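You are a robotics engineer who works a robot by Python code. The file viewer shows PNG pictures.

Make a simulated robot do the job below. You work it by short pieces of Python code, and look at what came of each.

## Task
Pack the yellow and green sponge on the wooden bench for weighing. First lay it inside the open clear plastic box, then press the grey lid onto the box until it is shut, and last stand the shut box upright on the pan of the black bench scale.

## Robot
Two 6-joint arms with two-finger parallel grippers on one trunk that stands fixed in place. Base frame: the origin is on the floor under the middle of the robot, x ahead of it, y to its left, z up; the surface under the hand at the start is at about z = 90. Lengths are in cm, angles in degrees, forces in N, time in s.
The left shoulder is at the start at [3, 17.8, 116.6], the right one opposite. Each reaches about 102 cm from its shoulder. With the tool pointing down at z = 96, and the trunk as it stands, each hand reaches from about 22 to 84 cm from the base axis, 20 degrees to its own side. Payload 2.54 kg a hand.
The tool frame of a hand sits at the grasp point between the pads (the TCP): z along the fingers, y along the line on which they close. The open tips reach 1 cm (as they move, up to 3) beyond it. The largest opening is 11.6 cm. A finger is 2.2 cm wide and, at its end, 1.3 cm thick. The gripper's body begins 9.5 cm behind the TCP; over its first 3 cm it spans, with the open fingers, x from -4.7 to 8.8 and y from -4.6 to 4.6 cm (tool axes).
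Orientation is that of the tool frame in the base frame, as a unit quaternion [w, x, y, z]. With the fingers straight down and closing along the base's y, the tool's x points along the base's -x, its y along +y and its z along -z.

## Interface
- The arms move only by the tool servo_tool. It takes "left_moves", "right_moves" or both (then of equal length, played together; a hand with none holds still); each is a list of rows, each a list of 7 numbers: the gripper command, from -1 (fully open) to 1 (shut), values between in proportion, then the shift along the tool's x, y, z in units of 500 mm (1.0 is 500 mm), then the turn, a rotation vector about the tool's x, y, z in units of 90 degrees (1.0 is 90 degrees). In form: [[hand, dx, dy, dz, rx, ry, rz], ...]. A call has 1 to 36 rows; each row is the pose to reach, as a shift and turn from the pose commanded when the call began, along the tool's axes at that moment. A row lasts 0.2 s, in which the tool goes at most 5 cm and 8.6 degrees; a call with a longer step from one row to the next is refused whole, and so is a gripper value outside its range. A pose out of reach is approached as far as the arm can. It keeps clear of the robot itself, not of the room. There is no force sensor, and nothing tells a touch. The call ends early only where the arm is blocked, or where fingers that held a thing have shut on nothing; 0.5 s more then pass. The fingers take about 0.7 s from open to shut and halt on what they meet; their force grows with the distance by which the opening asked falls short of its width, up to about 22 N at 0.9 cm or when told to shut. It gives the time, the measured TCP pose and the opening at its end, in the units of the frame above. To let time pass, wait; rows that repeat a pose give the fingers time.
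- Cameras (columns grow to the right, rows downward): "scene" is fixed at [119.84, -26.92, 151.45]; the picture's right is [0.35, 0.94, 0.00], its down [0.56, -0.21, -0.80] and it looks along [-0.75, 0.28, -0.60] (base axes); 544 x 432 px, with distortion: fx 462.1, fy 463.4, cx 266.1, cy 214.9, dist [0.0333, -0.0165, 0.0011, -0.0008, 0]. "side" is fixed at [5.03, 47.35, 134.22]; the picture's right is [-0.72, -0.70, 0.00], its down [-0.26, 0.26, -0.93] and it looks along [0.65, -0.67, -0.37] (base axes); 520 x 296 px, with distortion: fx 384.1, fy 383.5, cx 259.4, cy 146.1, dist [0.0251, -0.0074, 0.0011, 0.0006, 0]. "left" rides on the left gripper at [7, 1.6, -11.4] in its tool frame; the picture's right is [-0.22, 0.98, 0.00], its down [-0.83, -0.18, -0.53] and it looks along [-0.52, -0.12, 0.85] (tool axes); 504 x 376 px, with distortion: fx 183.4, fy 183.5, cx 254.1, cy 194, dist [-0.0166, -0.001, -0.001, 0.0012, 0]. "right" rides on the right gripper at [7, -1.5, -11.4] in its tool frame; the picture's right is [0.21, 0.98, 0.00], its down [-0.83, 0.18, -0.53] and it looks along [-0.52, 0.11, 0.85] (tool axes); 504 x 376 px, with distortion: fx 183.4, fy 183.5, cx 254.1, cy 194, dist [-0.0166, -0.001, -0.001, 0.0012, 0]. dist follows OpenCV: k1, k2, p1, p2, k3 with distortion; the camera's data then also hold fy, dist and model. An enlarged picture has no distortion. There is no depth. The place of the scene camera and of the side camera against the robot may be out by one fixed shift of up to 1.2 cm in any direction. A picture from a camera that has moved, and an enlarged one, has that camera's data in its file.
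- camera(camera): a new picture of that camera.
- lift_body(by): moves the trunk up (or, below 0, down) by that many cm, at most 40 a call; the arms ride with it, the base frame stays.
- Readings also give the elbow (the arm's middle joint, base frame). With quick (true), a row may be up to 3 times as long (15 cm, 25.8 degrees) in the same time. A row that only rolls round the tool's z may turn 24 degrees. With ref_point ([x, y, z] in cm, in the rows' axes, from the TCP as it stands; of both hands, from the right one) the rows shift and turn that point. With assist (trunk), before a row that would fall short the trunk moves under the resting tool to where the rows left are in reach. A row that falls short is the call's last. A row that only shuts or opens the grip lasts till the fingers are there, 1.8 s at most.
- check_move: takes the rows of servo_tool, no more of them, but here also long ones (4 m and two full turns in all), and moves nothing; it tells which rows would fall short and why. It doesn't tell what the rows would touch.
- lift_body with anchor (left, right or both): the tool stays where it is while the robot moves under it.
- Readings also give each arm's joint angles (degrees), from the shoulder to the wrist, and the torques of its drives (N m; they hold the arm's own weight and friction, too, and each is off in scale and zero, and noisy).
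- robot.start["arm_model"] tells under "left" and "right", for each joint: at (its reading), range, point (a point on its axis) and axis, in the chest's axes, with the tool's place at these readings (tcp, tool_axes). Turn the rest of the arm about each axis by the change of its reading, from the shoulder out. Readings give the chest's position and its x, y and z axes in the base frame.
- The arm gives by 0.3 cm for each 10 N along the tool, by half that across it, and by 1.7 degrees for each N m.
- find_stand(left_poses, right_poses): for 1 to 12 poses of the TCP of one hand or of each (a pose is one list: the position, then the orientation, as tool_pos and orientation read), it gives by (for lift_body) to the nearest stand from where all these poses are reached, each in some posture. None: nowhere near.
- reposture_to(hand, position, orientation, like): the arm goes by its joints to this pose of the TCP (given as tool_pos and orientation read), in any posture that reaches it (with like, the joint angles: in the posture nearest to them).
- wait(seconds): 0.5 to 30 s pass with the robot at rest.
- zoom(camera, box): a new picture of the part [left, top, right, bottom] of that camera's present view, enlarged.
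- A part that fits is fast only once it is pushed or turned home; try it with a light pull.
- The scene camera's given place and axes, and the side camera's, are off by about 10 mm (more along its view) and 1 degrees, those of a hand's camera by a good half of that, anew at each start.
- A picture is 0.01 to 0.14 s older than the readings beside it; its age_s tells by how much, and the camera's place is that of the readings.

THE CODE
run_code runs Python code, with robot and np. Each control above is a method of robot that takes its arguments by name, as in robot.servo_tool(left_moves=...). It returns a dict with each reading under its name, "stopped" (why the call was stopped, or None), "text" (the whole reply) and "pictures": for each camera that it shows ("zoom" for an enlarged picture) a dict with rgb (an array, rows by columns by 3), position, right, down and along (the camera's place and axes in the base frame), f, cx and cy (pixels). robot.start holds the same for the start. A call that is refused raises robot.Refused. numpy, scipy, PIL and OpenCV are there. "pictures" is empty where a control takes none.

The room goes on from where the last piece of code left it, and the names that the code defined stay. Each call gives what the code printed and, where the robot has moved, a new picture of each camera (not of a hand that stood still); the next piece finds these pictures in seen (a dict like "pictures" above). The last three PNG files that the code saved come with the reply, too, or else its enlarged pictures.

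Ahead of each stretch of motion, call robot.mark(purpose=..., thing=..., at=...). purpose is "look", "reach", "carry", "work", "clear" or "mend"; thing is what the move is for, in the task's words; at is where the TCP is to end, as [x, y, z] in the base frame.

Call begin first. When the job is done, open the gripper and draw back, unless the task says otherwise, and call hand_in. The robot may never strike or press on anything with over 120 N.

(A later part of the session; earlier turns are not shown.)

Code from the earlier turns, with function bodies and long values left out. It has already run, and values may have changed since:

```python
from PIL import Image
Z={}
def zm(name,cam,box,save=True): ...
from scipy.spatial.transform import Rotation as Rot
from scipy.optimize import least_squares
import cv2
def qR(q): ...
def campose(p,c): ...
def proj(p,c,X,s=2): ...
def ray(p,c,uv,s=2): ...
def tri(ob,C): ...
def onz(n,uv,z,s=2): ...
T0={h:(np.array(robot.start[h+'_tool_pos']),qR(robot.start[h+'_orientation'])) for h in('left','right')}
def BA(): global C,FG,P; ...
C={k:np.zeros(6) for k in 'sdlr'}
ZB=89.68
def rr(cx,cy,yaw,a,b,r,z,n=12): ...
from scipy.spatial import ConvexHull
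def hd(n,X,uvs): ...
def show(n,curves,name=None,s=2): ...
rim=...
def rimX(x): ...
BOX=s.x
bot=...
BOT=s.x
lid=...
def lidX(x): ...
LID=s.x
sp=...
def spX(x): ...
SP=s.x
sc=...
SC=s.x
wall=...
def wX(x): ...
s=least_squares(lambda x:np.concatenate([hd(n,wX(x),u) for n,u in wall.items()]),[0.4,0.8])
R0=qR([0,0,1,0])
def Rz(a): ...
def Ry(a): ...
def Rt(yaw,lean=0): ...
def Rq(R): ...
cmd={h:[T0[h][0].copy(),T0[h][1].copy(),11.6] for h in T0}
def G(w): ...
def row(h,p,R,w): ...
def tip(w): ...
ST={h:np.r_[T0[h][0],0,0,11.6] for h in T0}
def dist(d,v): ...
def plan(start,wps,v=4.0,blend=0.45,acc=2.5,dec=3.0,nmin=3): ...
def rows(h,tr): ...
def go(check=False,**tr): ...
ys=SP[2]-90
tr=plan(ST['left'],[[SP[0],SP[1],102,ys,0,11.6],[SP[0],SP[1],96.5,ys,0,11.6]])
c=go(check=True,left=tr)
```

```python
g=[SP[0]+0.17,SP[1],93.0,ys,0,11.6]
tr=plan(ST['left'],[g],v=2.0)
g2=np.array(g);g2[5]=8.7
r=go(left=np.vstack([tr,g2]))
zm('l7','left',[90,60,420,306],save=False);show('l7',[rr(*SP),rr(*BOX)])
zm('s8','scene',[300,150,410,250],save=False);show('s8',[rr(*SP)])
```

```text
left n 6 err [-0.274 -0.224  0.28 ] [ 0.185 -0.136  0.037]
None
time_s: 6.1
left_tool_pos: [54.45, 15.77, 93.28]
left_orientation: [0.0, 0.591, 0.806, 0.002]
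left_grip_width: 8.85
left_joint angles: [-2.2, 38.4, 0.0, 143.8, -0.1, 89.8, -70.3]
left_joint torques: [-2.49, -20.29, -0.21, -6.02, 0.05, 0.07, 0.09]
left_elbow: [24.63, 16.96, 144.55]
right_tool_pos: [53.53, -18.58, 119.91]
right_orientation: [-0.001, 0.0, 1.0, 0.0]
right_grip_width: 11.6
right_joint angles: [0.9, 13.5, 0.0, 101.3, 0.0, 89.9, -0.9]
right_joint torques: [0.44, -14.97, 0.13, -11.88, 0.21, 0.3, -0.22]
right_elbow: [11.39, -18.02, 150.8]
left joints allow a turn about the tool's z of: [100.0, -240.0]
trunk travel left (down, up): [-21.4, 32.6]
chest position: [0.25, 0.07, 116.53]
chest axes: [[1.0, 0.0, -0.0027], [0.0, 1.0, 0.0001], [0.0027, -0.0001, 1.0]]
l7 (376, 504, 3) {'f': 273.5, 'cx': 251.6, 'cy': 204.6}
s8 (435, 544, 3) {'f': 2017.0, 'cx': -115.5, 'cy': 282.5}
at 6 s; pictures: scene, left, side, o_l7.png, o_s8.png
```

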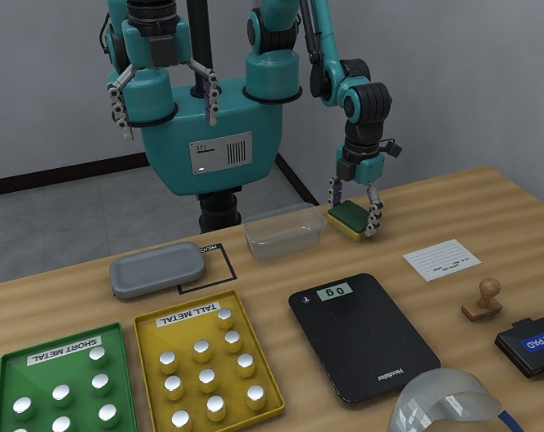

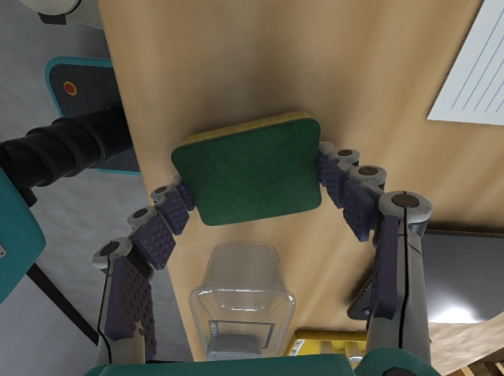

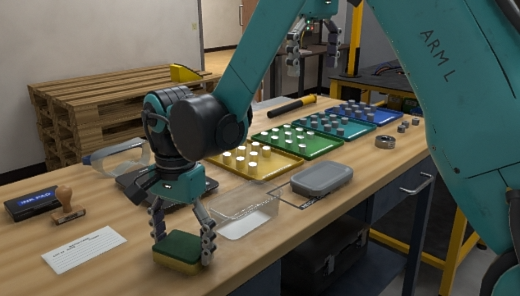

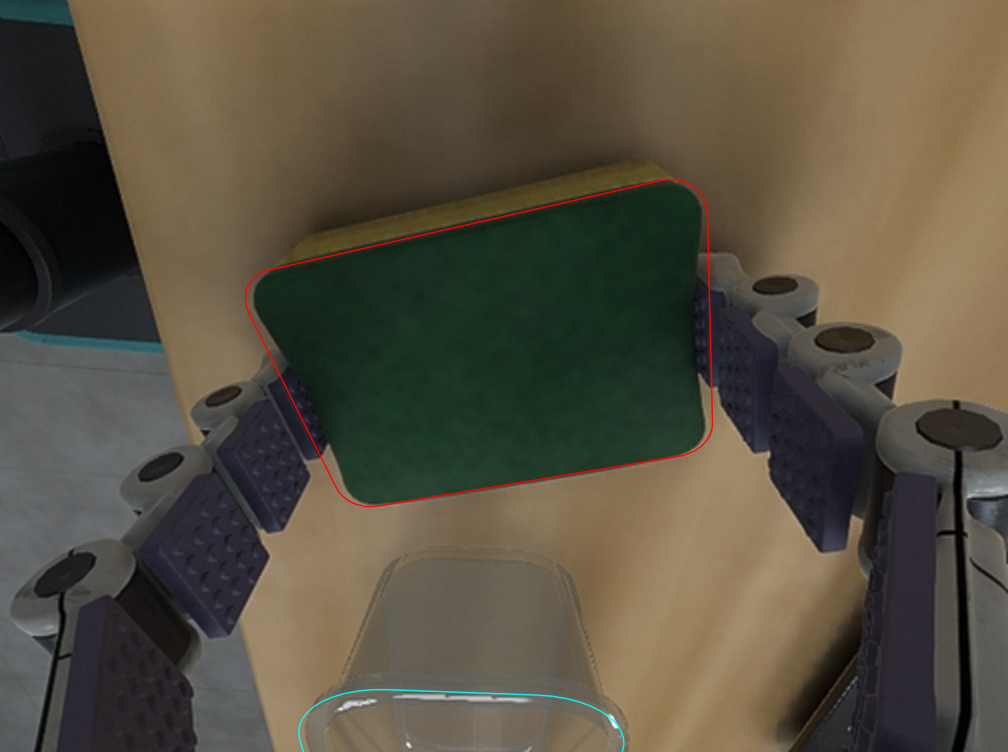

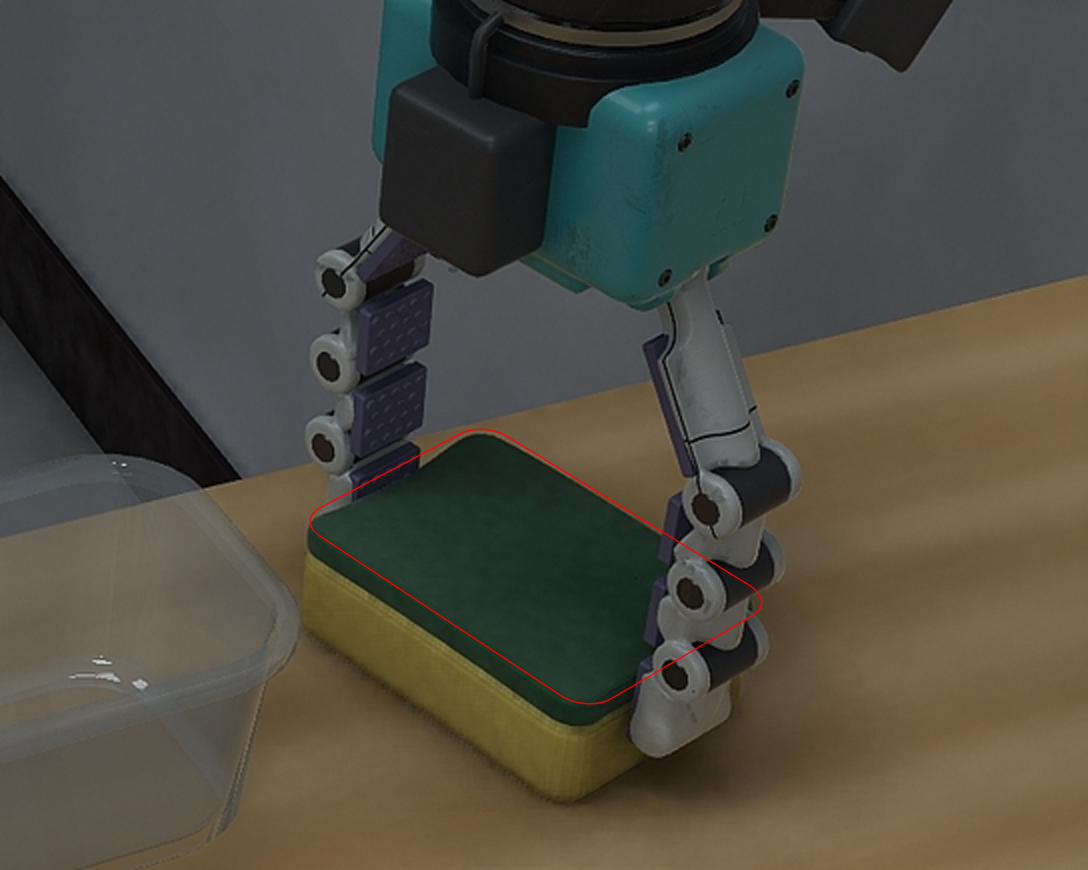

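```python
bx,by,byaw=54.72,0.18,2.2
tr=plan(ST['left'],[[54.72,16,102,ys+15,0,8.7],[bx+0.18+0.18,by,102.5,byaw,0,8.7],[bx+0.18+0.18,by,99.8,byaw,0,8.7]],v=3.2,blend=[(0.5,0.45),(0.2,0.8)])
print(tr);c=go(check=True,left=tr);print(c)
assert 'every row' in c
robot.mark(purpose='carry',thing='yellow and green sponge',at=[bx+0.2,by,93.5])
r=go(left=tr)
zm('l8','left',[90,60,420,306],save=False);show('l8',[rr(*BOX)])
zm('s9','scene',[225,150,355,270],save=False);zm('d9','side',[170,140,320,250],save=False)
p=np.array(r['left_tool_pos'])
cur=[rr(*BOX),rr(p[0]-0.18,p[1],92.2,*SP[3:6],p[2]-0.5),rr(p[0]-0.18,p[1],92.2,*SP[3:6],p[2]-3.6)]
show('s9',cur);show('d9',cur);show('l8',cur)
```

```text
[[ 54.724  15.994  93.626 -71.495   0.      8.7  ]
 [ 54.723  15.996  95.505 -68.364   0.      8.7  ]
 [ 54.725  15.87   98.626 -62.684   0.      8.7  ]
 [ 54.752  14.616 100.634 -54.665   0.      8.7  ]
 [ 54.791  12.886 101.581 -46.641   0.      8.7  ]
 [ 54.835  10.94  102.048 -38.618   0.      8.7  ]
 [ 54.882   8.864 102.226 -30.594   0.      8.7  ]
 [ 54.931   6.74  102.293 -22.57    0.      8.7  ]
 [ 54.979   4.615 102.36  -14.546   0.      8.7  ]
 [ 55.027   2.49  102.381  -6.522   0.      8.7  ]
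 [ 55.068   0.719 101.738   0.164   0.      8.7  ]
 [ 55.08    0.18  100.322   2.2     0.      8.7  ]
 [ 55.08    0.18   99.8     2.2     0.      8.7  ]]
every row is in reach
left n 13 err [-0.19 -0.03  0.26] [ 0.231 -0.11  -0.023]
None
time_s: 9.2
left_tool_pos: [54.89, 0.15, 100.06]
left_orientation: [0.001, -0.019, 1.0, 0.002]
left_grip_width: 8.81
left_joint angles: [-19.0, 33.8, 0.0, 130.6, -0.2, 89.8, 21.2]
left_joint torques: [-2.0, -21.46, -0.15, -8.42, 0.1, -0.05, 0.05]
left_elbow: [21.53, 11.65, 146.22]
right_tool_pos: [53.67, -18.68, 119.91]
right_orientation: [-0.001, 0.0, 1.0, 0.0]
right_grip_width: 11.6
right_joint angles: [0.9, 13.5, 0.0, 101.3, 0.0, 89.9, -0.9]
right_joint torques: [0.15, -14.63, 0.34, -11.52, 0.21, 0.33, -0.27]
right_elbow: [11.26, -17.9, 150.85]
left joints allow a turn about the tool's z of: [190.0, -150.0]
trunk travel left (down, up): [-21.4, 32.6]
chest position: [0.35, -0.09, 116.45]
chest axes: [[1.0, 0.0, -0.003], [0.0, 1.0, 0.0005], [0.003, -0.0005, 1.0]]
l8 (376, 504, 3) {'f': 273.5, 'cx': 251.6, 'cy': 204.6}
s9 (435, 544, 3) {'f': 1680.9, 'cx': 185.1, 'cy': 235.3}
d9 (295, 520, 3) {'f': 1031.6, 'cx': 298.4, 'cy': 16.4}
at 9 s; pictures: scene, left, side, o_s9.png, o_d9.png, o_l8.png
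```

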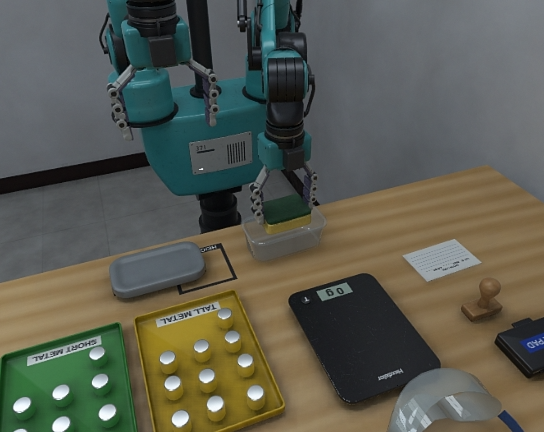

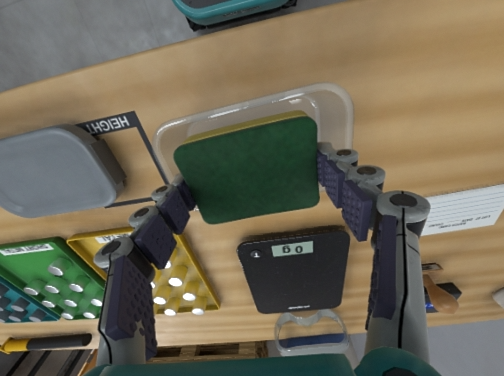

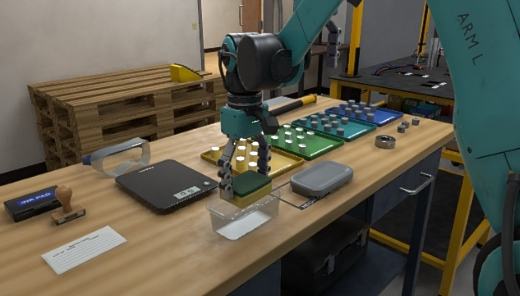

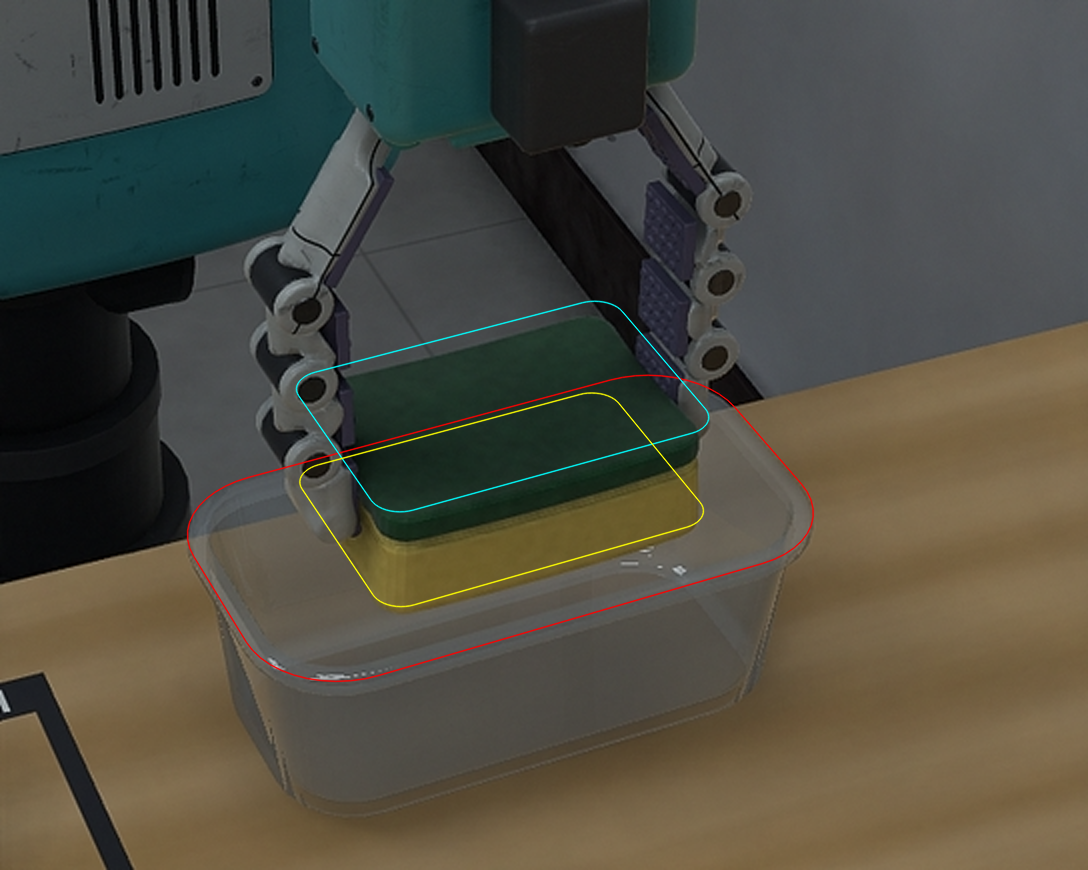

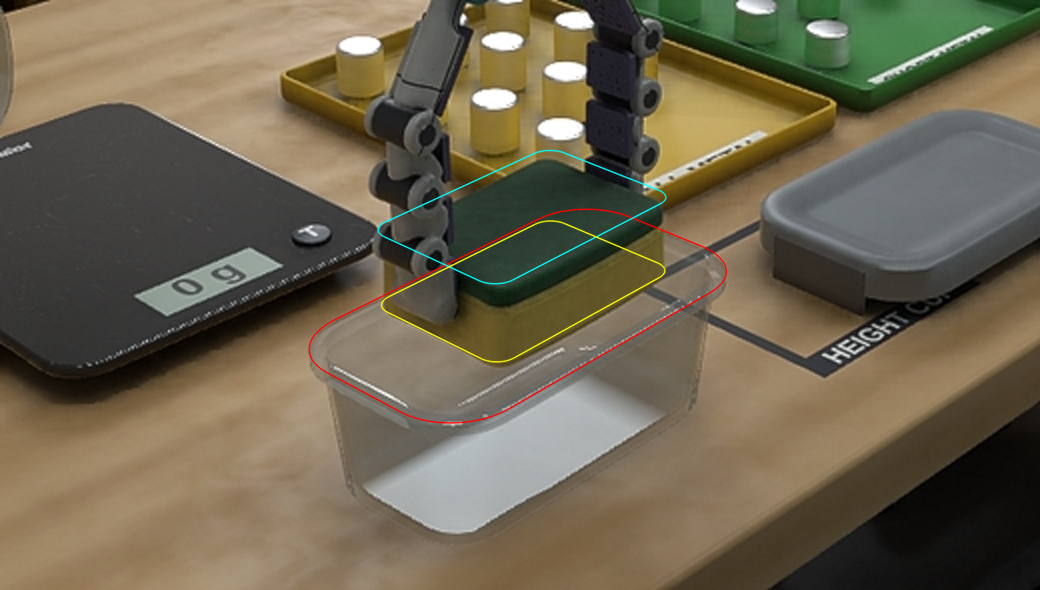

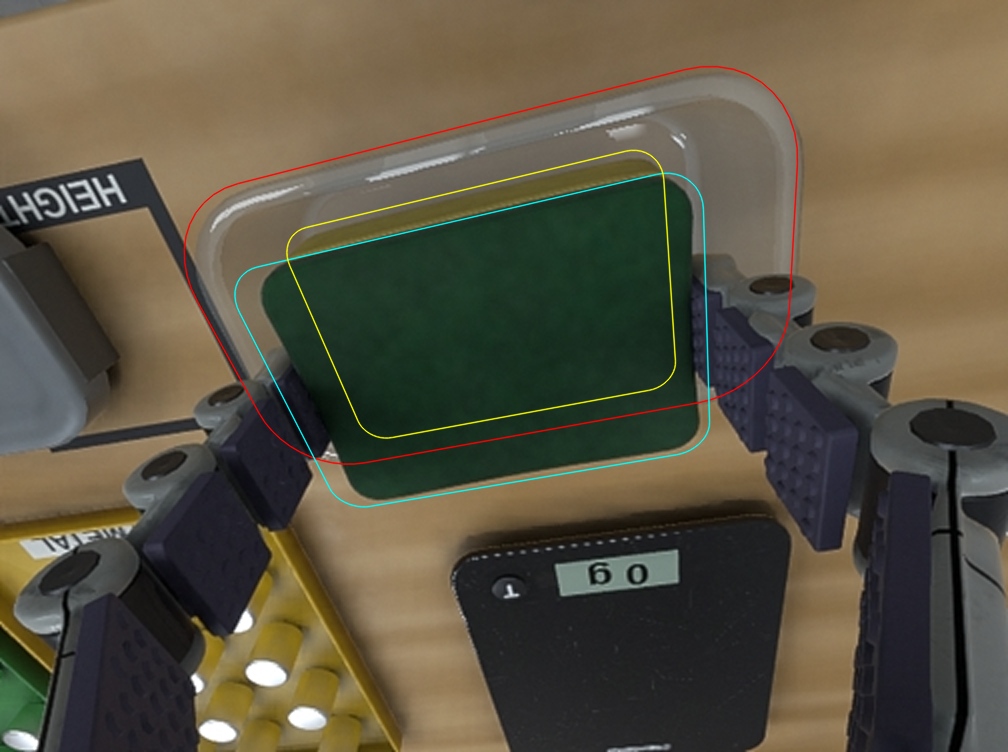

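```python
g=ST['left'].copy();g[2]=93.5;g[1]+=0.03
tr=plan(ST['left'],[g],v=1.8)
g2=g.copy();g2[5]=9.95
r=go(left=np.vstack([tr,g2]))
zm('l8','left',[60,40,450,330],save=False)
zm('s9','scene',[225,165,355,275],save=False);zm('d9','side',[170,160,320,250],save=False)
cur=[rr(*BOX)]
show('s9',cur);show('d9',cur);show('l8',cur)
```

```text
left n 8 err [-0.01 -0.2   0.03] [ 0.115  0.002 -0.023]
None
time_s: 11.1
left_tool_pos: [55.07, 0.01, 93.53]
left_orientation: [0.0, -0.019, 1.0, 0.001]
left_grip_width: 9.98
left_joint angles: [-19.0, 41.3, 0.0, 139.4, -0.2, 89.9, 21.2]
left_joint torques: [-1.98, -22.56, -0.25, -7.23, 0.06, 0.01, 0.06]
left_elbow: [25.35, 10.03, 143.02]
right_tool_pos: [53.69, -18.69, 119.9]
right_orientation: [-0.001, 0.0, 1.0, 0.0]
right_grip_width: 11.6
right_joint angles: [0.9, 13.5, 0.0, 101.3, 0.0, 89.9, -0.9]
right_joint torques: [0.6, -14.42, 0.58, -11.64, 0.15, 0.32, -0.34]
right_elbow: [11.26, -17.9, 150.85]
left joints allow a turn about the tool's z of: [190.0, -150.0]
trunk travel left (down, up): [-21.4, 32.6]
chest position: [0.36, -0.1, 116.44]
chest axes: [[1.0, 0.0, -0.0031], [0.0, 1.0, 0.0006], [0.0031, -0.0006, 1.0]]
l8 (376, 504, 3) {'f': 228.8, 'cx': 252.0, 'cy': 199.3}
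s9 (435, 544, 3) {'f': 1833.7, 'cx': 177.2, 'cy': 197.4}
d9 (295, 520, 3) {'f': 1261.1, 'cx': 307.2, 'cy': -45.6}
at 11 s; pictures: scene, left, side, o_s9.png, o_d9.png, o_l8.png
```

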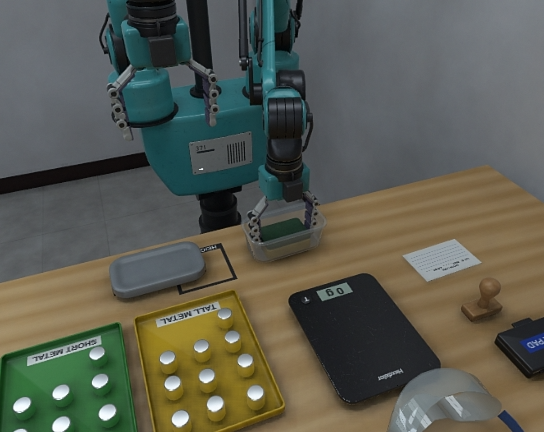

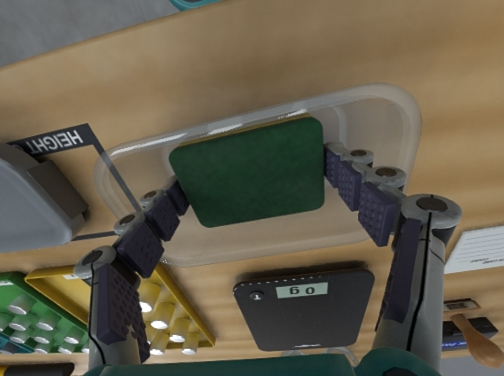

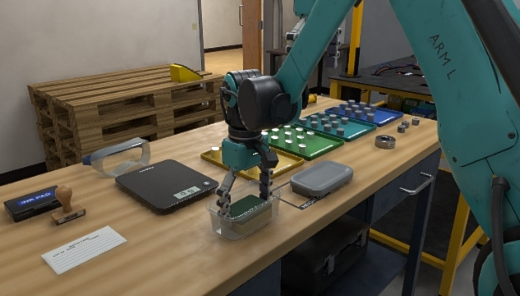

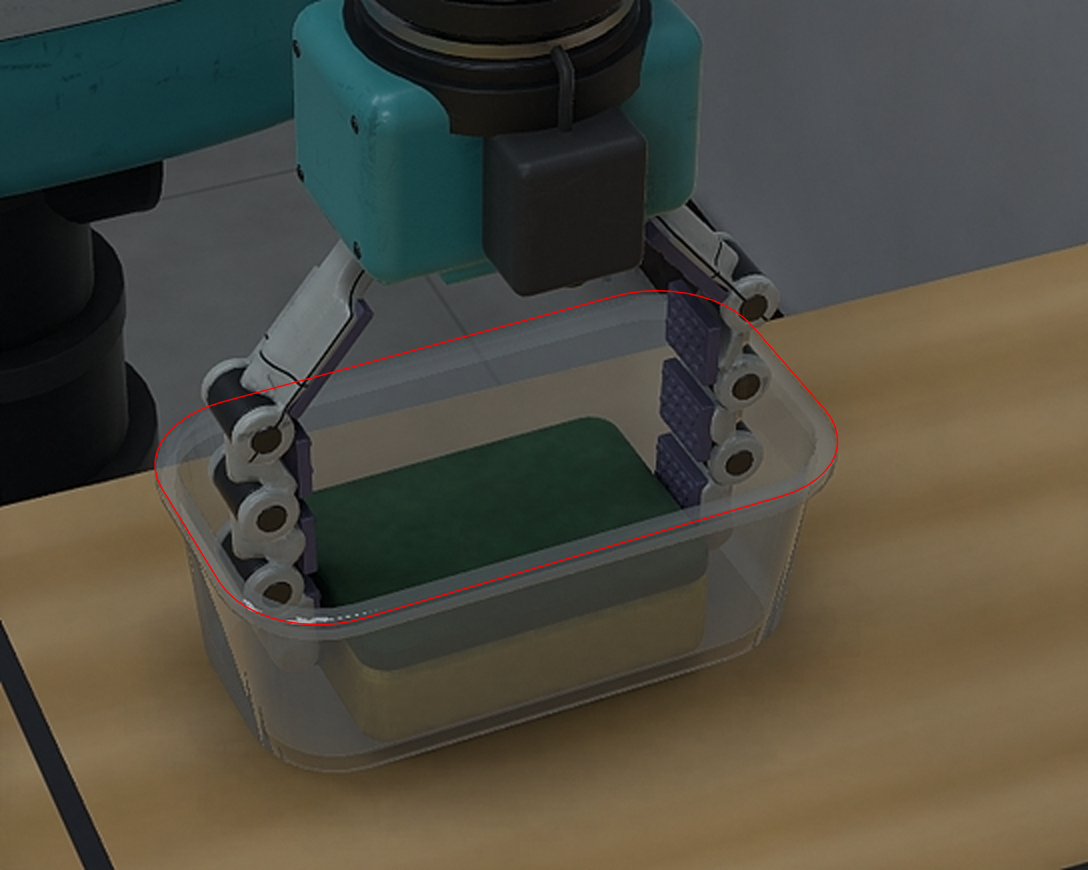

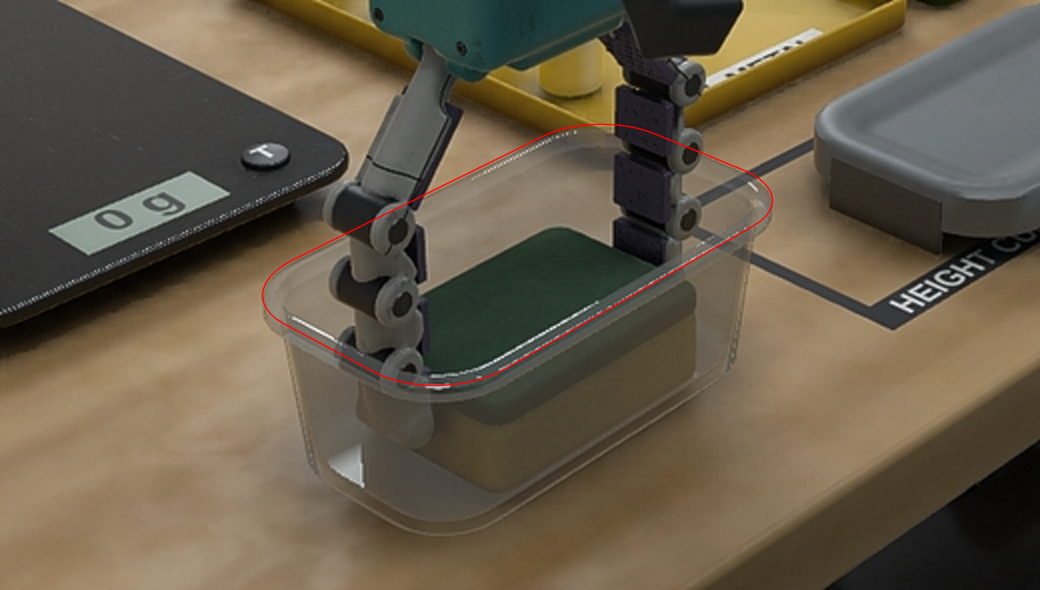

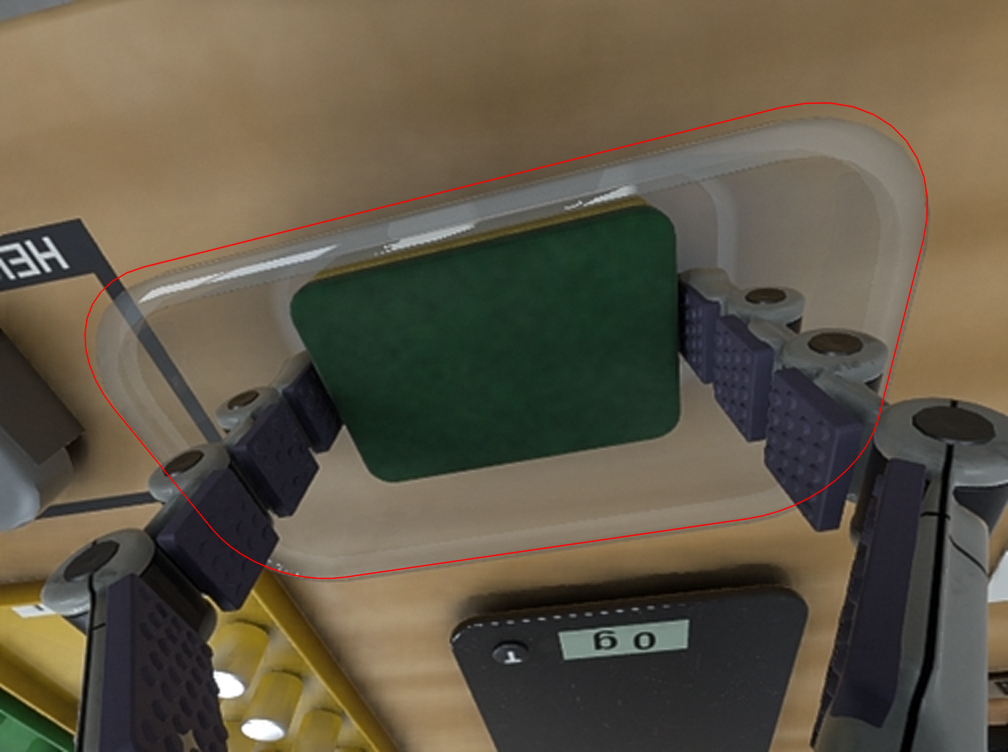

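```python
a=ST['left'].copy();a[2]=103;a[1]+=0.1
trl=plan(ST['left'],[a,[54,22,118,0,0,11.6]],v=4.0,blend=[(0.45,0.3)])
print(trl)
LEAN=14
gl=np.array([LID[0],LID[1]-0.235,92.3,90+LID[2],LEAN,11.6])
a=gl.copy();a[2]=101;b=gl.copy();b[2]=96
trr=plan(ST['right'],[a,b]);print(trr)
c=go(check=True,left=trl);print(c);assert 'every row' in c
c=go(check=True,right=trr);print(c);assert 'every row' in c
print(robot.check_move(right_moves=rows('right',[gl,[54.7,0,96,92,LEAN,0],[54.7,0,101,92,LEAN,0]]),left_moves=rows('left',[trl[-1]]*3))['text'])
robot.mark(purpose='clear',thing='yellow and green sponge',at=[54,22,118])
r=go(left=trl)
robot.mark(purpose='reach',thing='grey lid',at=[float(v) for v in gl[:3]])
r=go(right=trr)
zm('r6','right',[60,20,450,330],save=False);show('r6',[rr(*LID[:7]),rr(*BOX)])
zm('sb2','scene',[235,190,335,270],save=False);zm('db2','side',[195,178,295,242],save=False)
show('sb2',[rr(*BOX[:6],95.35),rr(*BOT,ZB)]);show('db2',[rr(*BOX[:6],95.35),rr(*BOT,ZB)])
```

```text
[[ 55.08    0.218  94.254   2.2     0.      9.95 ]
 [ 55.08    0.242  96.516   2.2     0.      9.95 ]
 [ 55.07    0.49  100.265   2.179   0.      9.966]
 [ 54.98    2.304 103.537   1.997   0.     10.102]
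 [ 54.846   5.008 106.152   1.723   0.     10.307]
 [ 54.694   8.059 108.359   1.414   0.     10.539]
 [ 54.54   11.157 110.501   1.1     0.     10.775]
 [ 54.386  14.255 112.644   0.786   0.     11.011]
 [ 54.231  17.353 114.786   0.471   0.     11.246]
 [ 54.103  19.935 116.572   0.209   0.     11.443]
 [ 54.026  21.484 117.643   0.052   0.     11.561]
 [ 54.     22.    118.      0.      0.     11.6  ]]
[[ 53.546 -18.657 119.591   1.564   0.244  11.6  ]
 [ 53.564 -19.007 118.603   6.256   0.975  11.6  ]
 [ 53.593 -19.59  116.956  14.077   2.193  11.6  ]
 [ 53.623 -20.174 115.31   21.897   3.411  11.6  ]
 [ 53.652 -20.757 113.663  29.717   4.63   11.6  ]
 [ 53.682 -21.341 112.017  37.537   5.848  11.6  ]
 [ 53.711 -21.924 110.37   45.358   7.066  11.6  ]
 [ 53.741 -22.508 108.718  53.178   8.285  11.6  ]
 [ 53.77  -23.091 107.022  60.998   9.503  11.6  ]
 [ 53.8   -23.675 105.256  68.818  10.722  11.6  ]
 [ 53.829 -24.258 103.371  76.639  11.94   11.6  ]
 [ 53.859 -24.842 101.23   84.459  13.158  11.6  ]
 [ 53.879 -25.245  98.574  89.862  14.     11.6  ]
 [ 53.879 -25.245  96.643  89.862  14.     11.6  ]
 [ 53.879 -25.245  96.     89.862  14.     11.6  ]]
every row is in reach
every row is in reach
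every row is in reach
left n 12 err [-0.21  0.03  0.11] [ 0.    -0.229  0.115]
None
time_s: 14.0
left_tool_pos: [53.79, 22.03, 118.11]
left_orientation: [0.002, -0.001, 1.0, 0.0]
left_grip_width: 11.59
left_joint angles: [4.8, 14.5, 0.0, 104.2, 0.0, 89.6, -4.7]
left_joint torques: [-2.06, -17.46, -0.28, -10.86, -0.07, -0.07, 0.08]
left_elbow: [11.96, 18.54, 150.91]
right_tool_pos: [53.68, -18.66, 119.92]
right_orientation: [-0.001, 0.0, 1.0, 0.0]
right_grip_width: 11.6
right_joint angles: [0.9, 13.6, 0.0, 101.3, 0.0, 89.9, -0.9]
right_joint torques: [0.08, -15.19, 0.09, -11.36, 0.14, 0.25, -0.29]
right_elbow: [11.33, -17.93, 151.15]
left joints allow a turn about the tool's z of: [160.0, -170.0]
trunk travel left (down, up): [-21.4, 32.6]
chest position: [0.31, -0.07, 116.53]
chest axes: [[1.0, 0.0, -0.0027], [0.0, 1.0, -0.0001], [0.0027, 0.0001, 1.0]]
right n 15 err [ 0.021 -0.015  0.18 ] [0.13  0.161 0.158]
None
time_s: 18.4
left_tool_pos: [53.8, 21.99, 118.12]
left_orientation: [0.001, -0.001, 1.0, 0.002]
left_grip_width: 11.59
left_joint angles: [4.7, 14.4, 0.0, 104.1, -0.1, 89.6, -4.6]
left_joint torques: [-2.4, -17.56, -0.24, -10.65, 0.01, 0.0, 0.1]
left_elbow: [11.66, 18.79, 151.19]
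right_tool_pos: [53.9, -25.26, 96.18]
right_orientation: [0.086, -0.702, 0.702, 0.088]
right_grip_width: 11.6
right_joint angles: [14.9, 36.5, 0.0, 139.5, 13.6, 93.5, -104.3]
right_joint torques: [0.3, -18.86, 0.91, -7.78, 0.6, 0.34, -0.27]
right_elbow: [23.41, -23.28, 144.96]
right joints allow a turn about the tool's z of: [270.0, -60.0]
trunk travel left (down, up): [-21.4, 32.6]
chest position: [0.33, -0.12, 116.53]
chest axes: [[1.0, 0.0, -0.003], [0.0, 1.0, 0.0003], [0.003, -0.0003, 1.0]]
r6 (376, 504, 3) {'f': 214.0, 'cx': 252.1, 'cy': 211.1}
sb2 (435, 544, 3) {'f': 2515.1, 'cx': 168.9, 'cy': 135.7}
db2 (295, 520, 3) {'f': 1773.5, 'cx': 326.3, 'cy': -147.4}
at 18 s; pictures: scene, right, left, side, o_r6.png, o_sb2.png, o_db2.png
```

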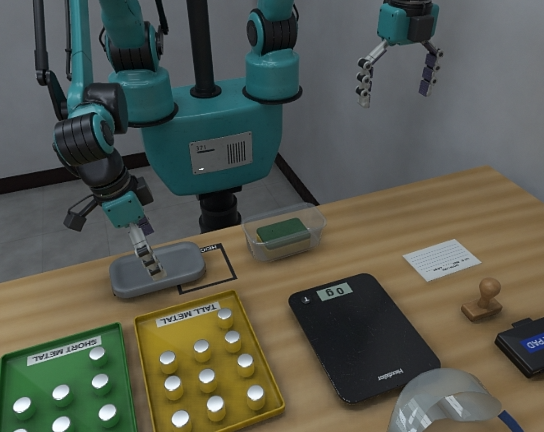

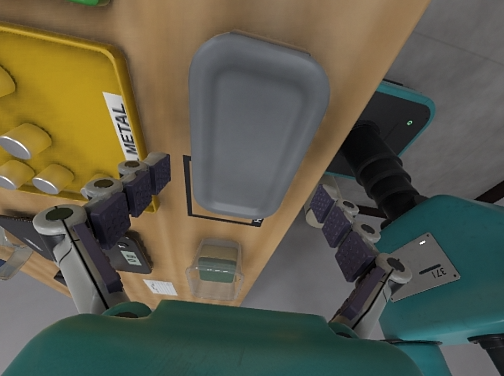

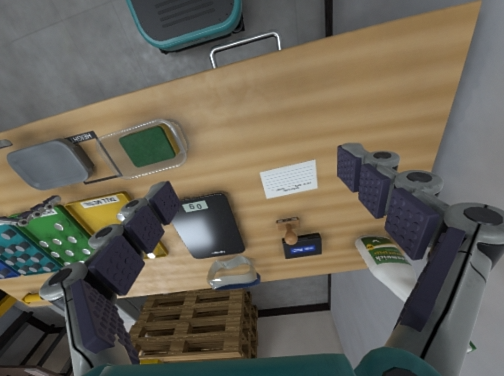

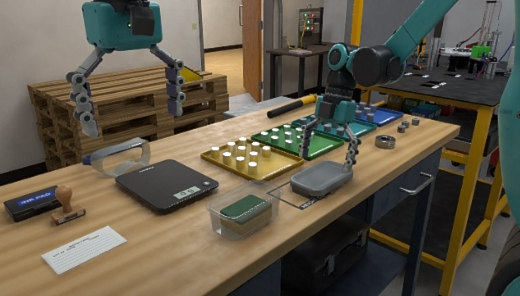

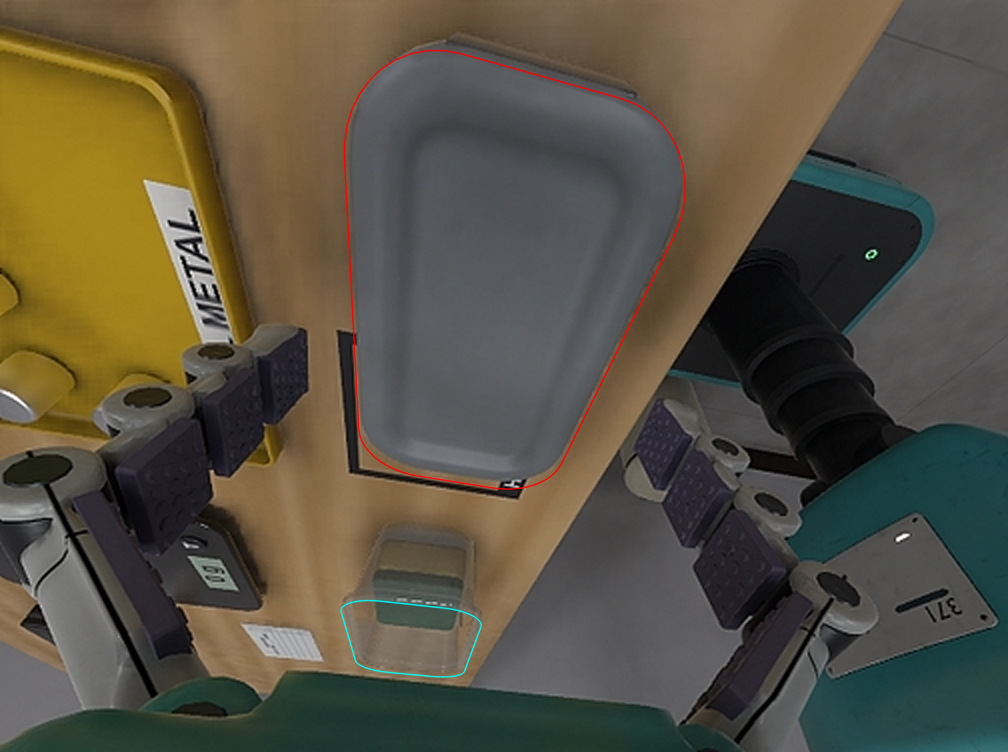

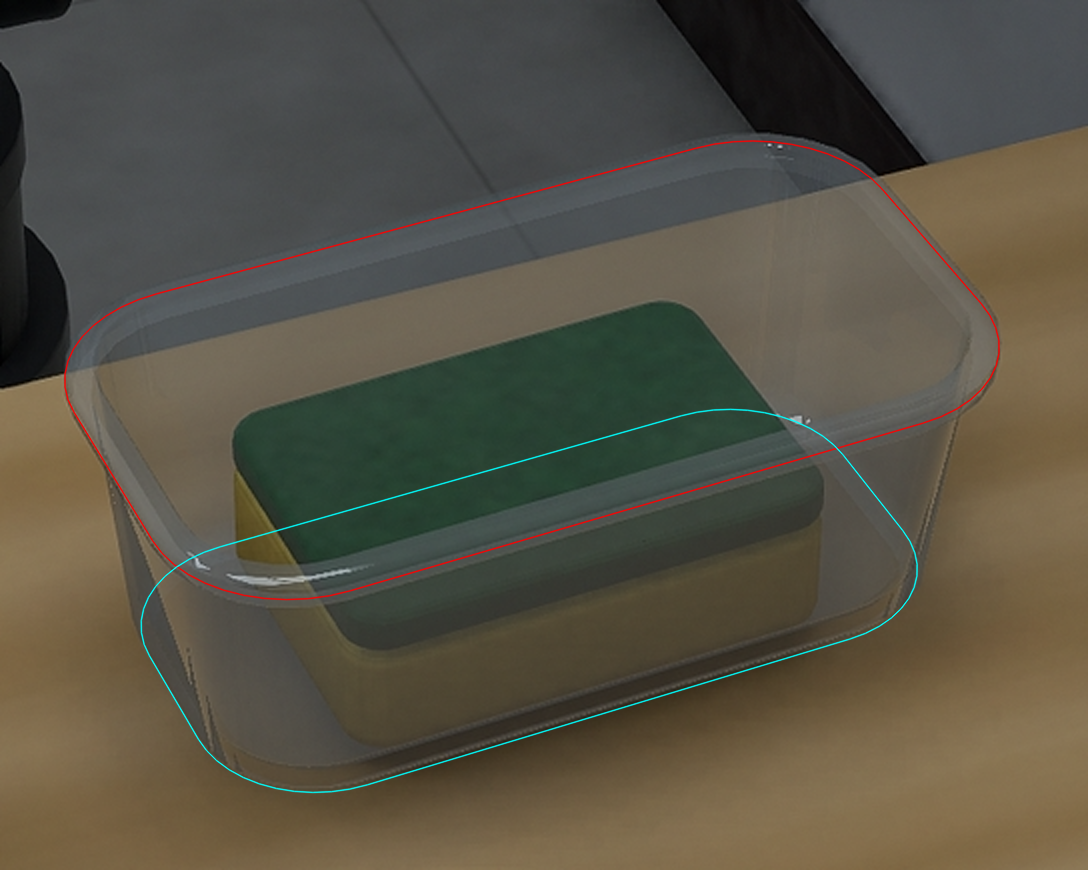

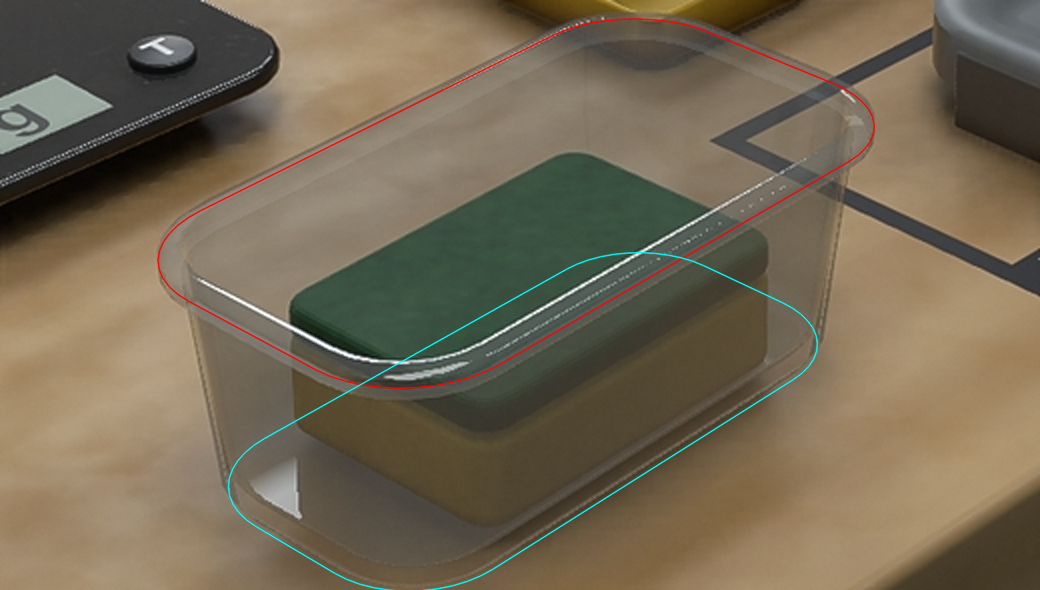

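```python
g=gl.copy();g[2]=92.15;g[1]-=0.03
tr=plan(ST['right'],[g],v=2.0)
g2=g.copy();g2[5]=0
r=go(right=np.vstack([tr,g2]));rg=r
zm('r7','right',[60,0,450,310],save=False);show('r7',[rr(*LID[:6],92.15)])
zm('sl','scene',[95,205,235,315],save=False);zm('dl','side',[265,140,375,205],save=False)
cur=[rr(*LID[:6],92.15),rr(*LID[:6],LID[7])]
show('sl',cur);show('dl',cur)
```

```text
right n 6 err [-0.079 -0.075  0.09 ] [0.21  0.08  0.148]
None
time_s: 20.9
left_tool_pos: [53.79, 21.99, 118.12]
left_orientation: [0.001, -0.001, 1.0, 0.002]
left_grip_width: 11.59
left_joint angles: [4.7, 14.4, 0.0, 104.2, -0.1, 89.6, -4.6]
left_joint torques: [-2.42, -17.37, -0.26, -10.63, 0.01, 0.01, 0.1]
left_elbow: [11.66, 18.79, 151.19]
right_tool_pos: [53.8, -25.35, 92.24]
right_orientation: [0.087, -0.702, 0.702, 0.088]
right_grip_width: 9.73
right_joint angles: [15.0, 41.8, 0.0, 144.9, 13.7, 93.6, -104.5]
right_joint torques: [0.91, -18.78, 0.26, -6.88, 0.78, 0.55, -0.31]
right_elbow: [25.64, -23.8, 143.22]
right joints allow a turn about the tool's z of: [270.0, -60.0]
trunk travel left (down, up): [-21.4, 32.6]
chest position: [0.33, -0.12, 116.53]
chest axes: [[1.0, 0.0, -0.0029], [0.0, 1.0, 0.0002], [0.0029, -0.0002, 1.0]]
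r7 (376, 504, 3) {'f': 213.5, 'cx': 252.1, 'cy': 236.3}
sl (435, 544, 3) {'f': 1805.2, 'cx': 664.9, 'cy': 42.4}
dl (295, 520, 3) {'f': 1742.3, 'cx': -14.2, 'cy': 27.8}
at 21 s; pictures: scene, right, side, o_r7.png, o_sl.png, o_dl.png
```

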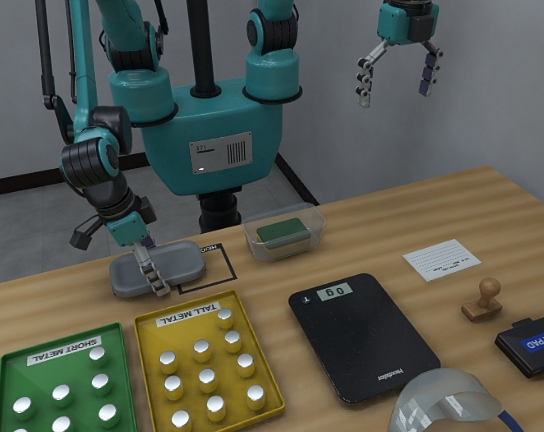

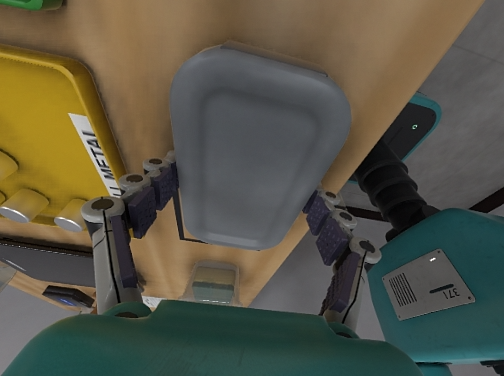

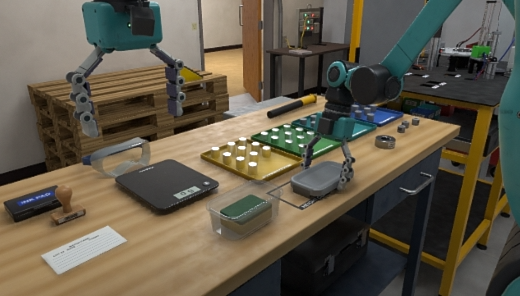

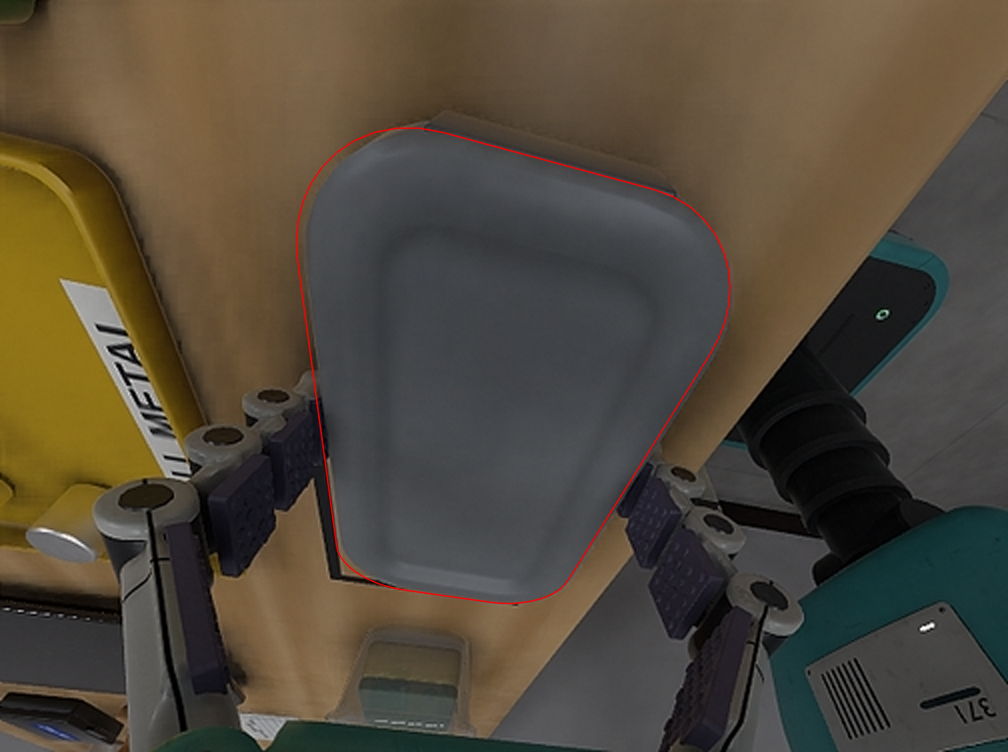

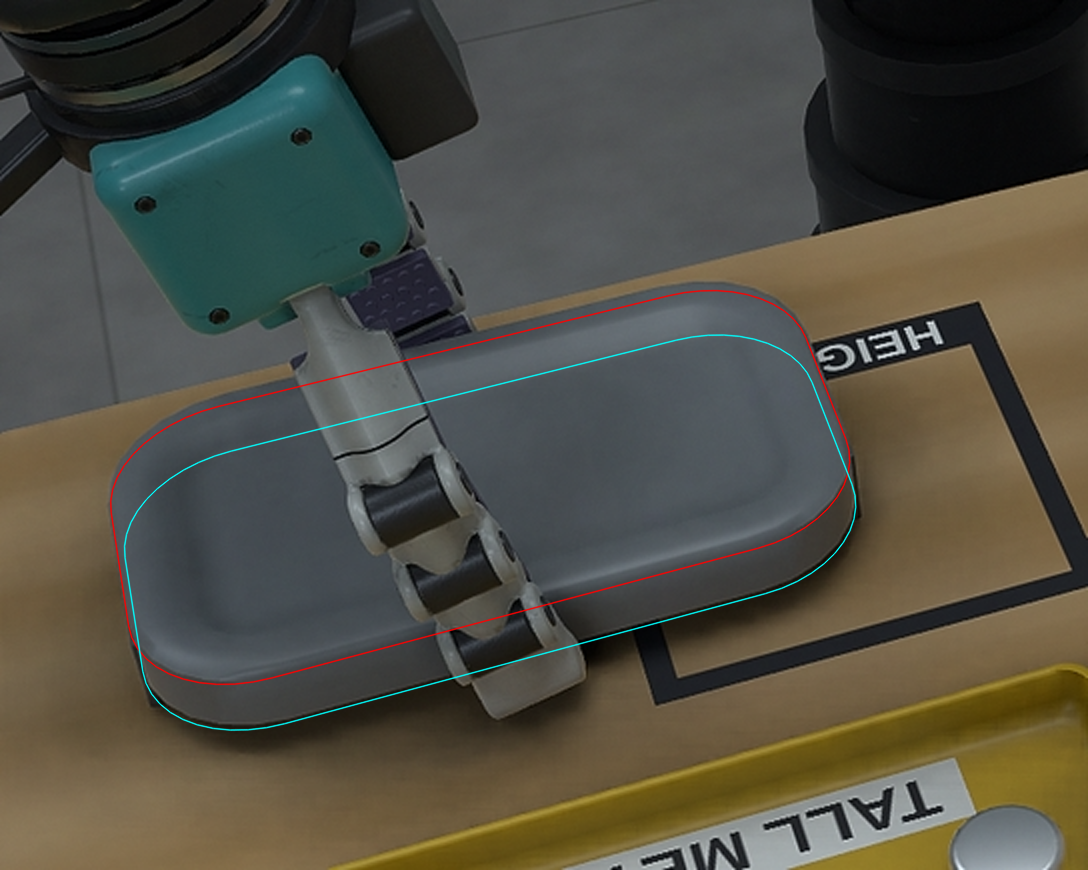

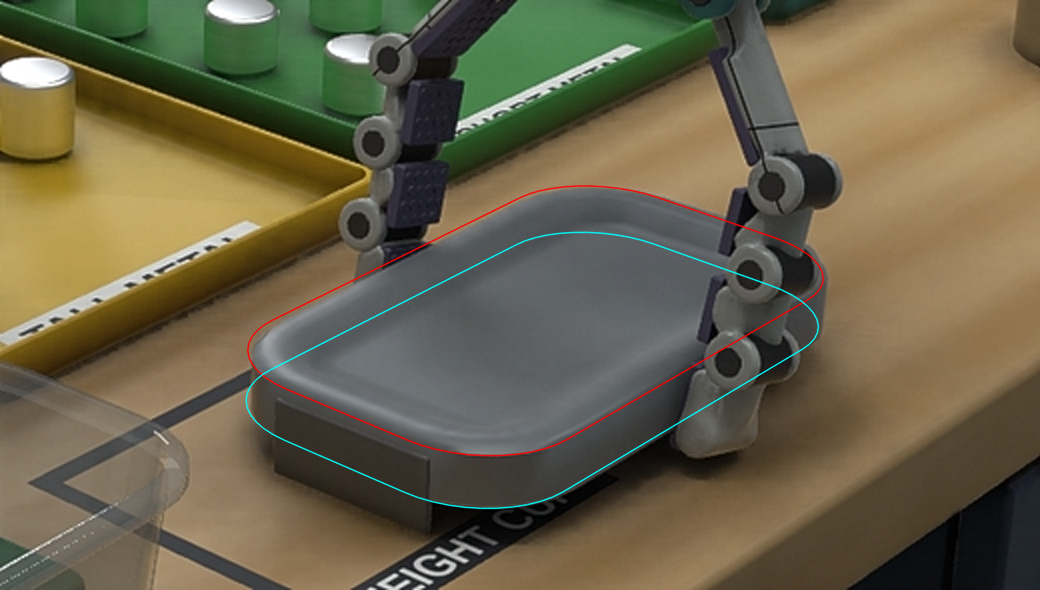

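```python
hx,hy=bx+0.17,by-0.27
a=ST['right'].copy();a[2]=101
tr=plan(ST['right'],[a,[hx,hy,101.2,90+byaw-0.15,LEAN,0],[hx,hy,98.6,90+byaw-0.15,LEAN,0]],v=3.5,blend=[(0.6,0.3),(0.2,0.8)])
print(tr);c=go(check=True,right=tr);print(c);assert 'every row' in c
robot.mark(purpose='carry',thing='grey lid',at=[hx,hy,96.0])
r=go(right=tr)
def three():
    zm('sh','scene',[230,180,340,270]);zm('dh','side',[188,170,304,244]);zm('lh','left',[85,100,200,190])
three()
```

```text
[[ 53.879 -25.275  92.794  89.862  14.      0.   ]
 [ 53.879 -25.275  94.726  89.862  14.      0.   ]
 [ 53.896 -24.858  97.89   89.898  14.      0.   ]
 [ 53.985 -22.642 100.128  90.091  14.      0.   ]
 [ 54.109 -19.55  100.955  90.36   14.      0.   ]
 [ 54.238 -16.337 101.071  90.639  14.      0.   ]
 [ 54.367 -13.12  101.097  90.918  14.      0.   ]
 [ 54.496  -9.903 101.122  91.198  14.      0.   ]
 [ 54.625  -6.686 101.148  91.477  14.      0.   ]
 [ 54.754  -3.47  101.105  91.756  14.      0.   ]
 [ 54.858  -0.895 100.443  91.98   14.      0.   ]
 [ 54.89   -0.091  99.137  92.05   14.      0.   ]
 [ 54.89   -0.09   98.6    92.05   14.      0.   ]]
every row is in reach
right n 13 err [-0.14 -0.09  0.25] [-0.02  -0.067 -0.18 ]
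None
time_s: 24.7
left_tool_pos: [53.81, 22.07, 118.1]
left_orientation: [0.001, -0.001, 1.0, 0.001]
left_grip_width: 11.59
left_joint angles: [4.7, 14.4, 0.0, 104.1, -0.1, 89.6, -4.6]
left_joint torques: [-2.48, -17.48, -0.22, -10.74, 0.0, -0.01, 0.1]
left_elbow: [11.66, 18.79, 151.19]
right_tool_pos: [54.75, -0.18, 98.85]
right_orientation: [-0.085, 0.713, -0.69, -0.087]
right_grip_width: 9.73
right_joint angles: [-12.7, 34.2, 0.0, 134.9, 13.7, 87.3, -79.5]
right_joint torques: [0.71, -19.21, 0.81, -8.99, 0.73, 0.25, -0.29]
right_elbow: [22.51, -13.01, 146.05]
right joints allow a turn about the tool's z of: [250.0, -90.0]
trunk travel left (down, up): [-21.4, 32.6]
chest position: [0.34, -0.04, 116.53]
chest axes: [[1.0, 0.0, -0.003], [0.0, 1.0, -0.0005], [0.003, 0.0005, 1.0]]
sh (435, 544, 3) {'f': 2241.2, 'cx': 180.1, 'cy': 168.8}
dh (295, 520, 3) {'f': 1535.4, 'cx': 313.3, 'cy': -95.8}
lh (376, 504, 3) {'f': 751.4, 'cx': 717.8, 'cy': 392.3}
at 25 s; pictures: scene, right, side, sh.png, dh.png, lh.png
```

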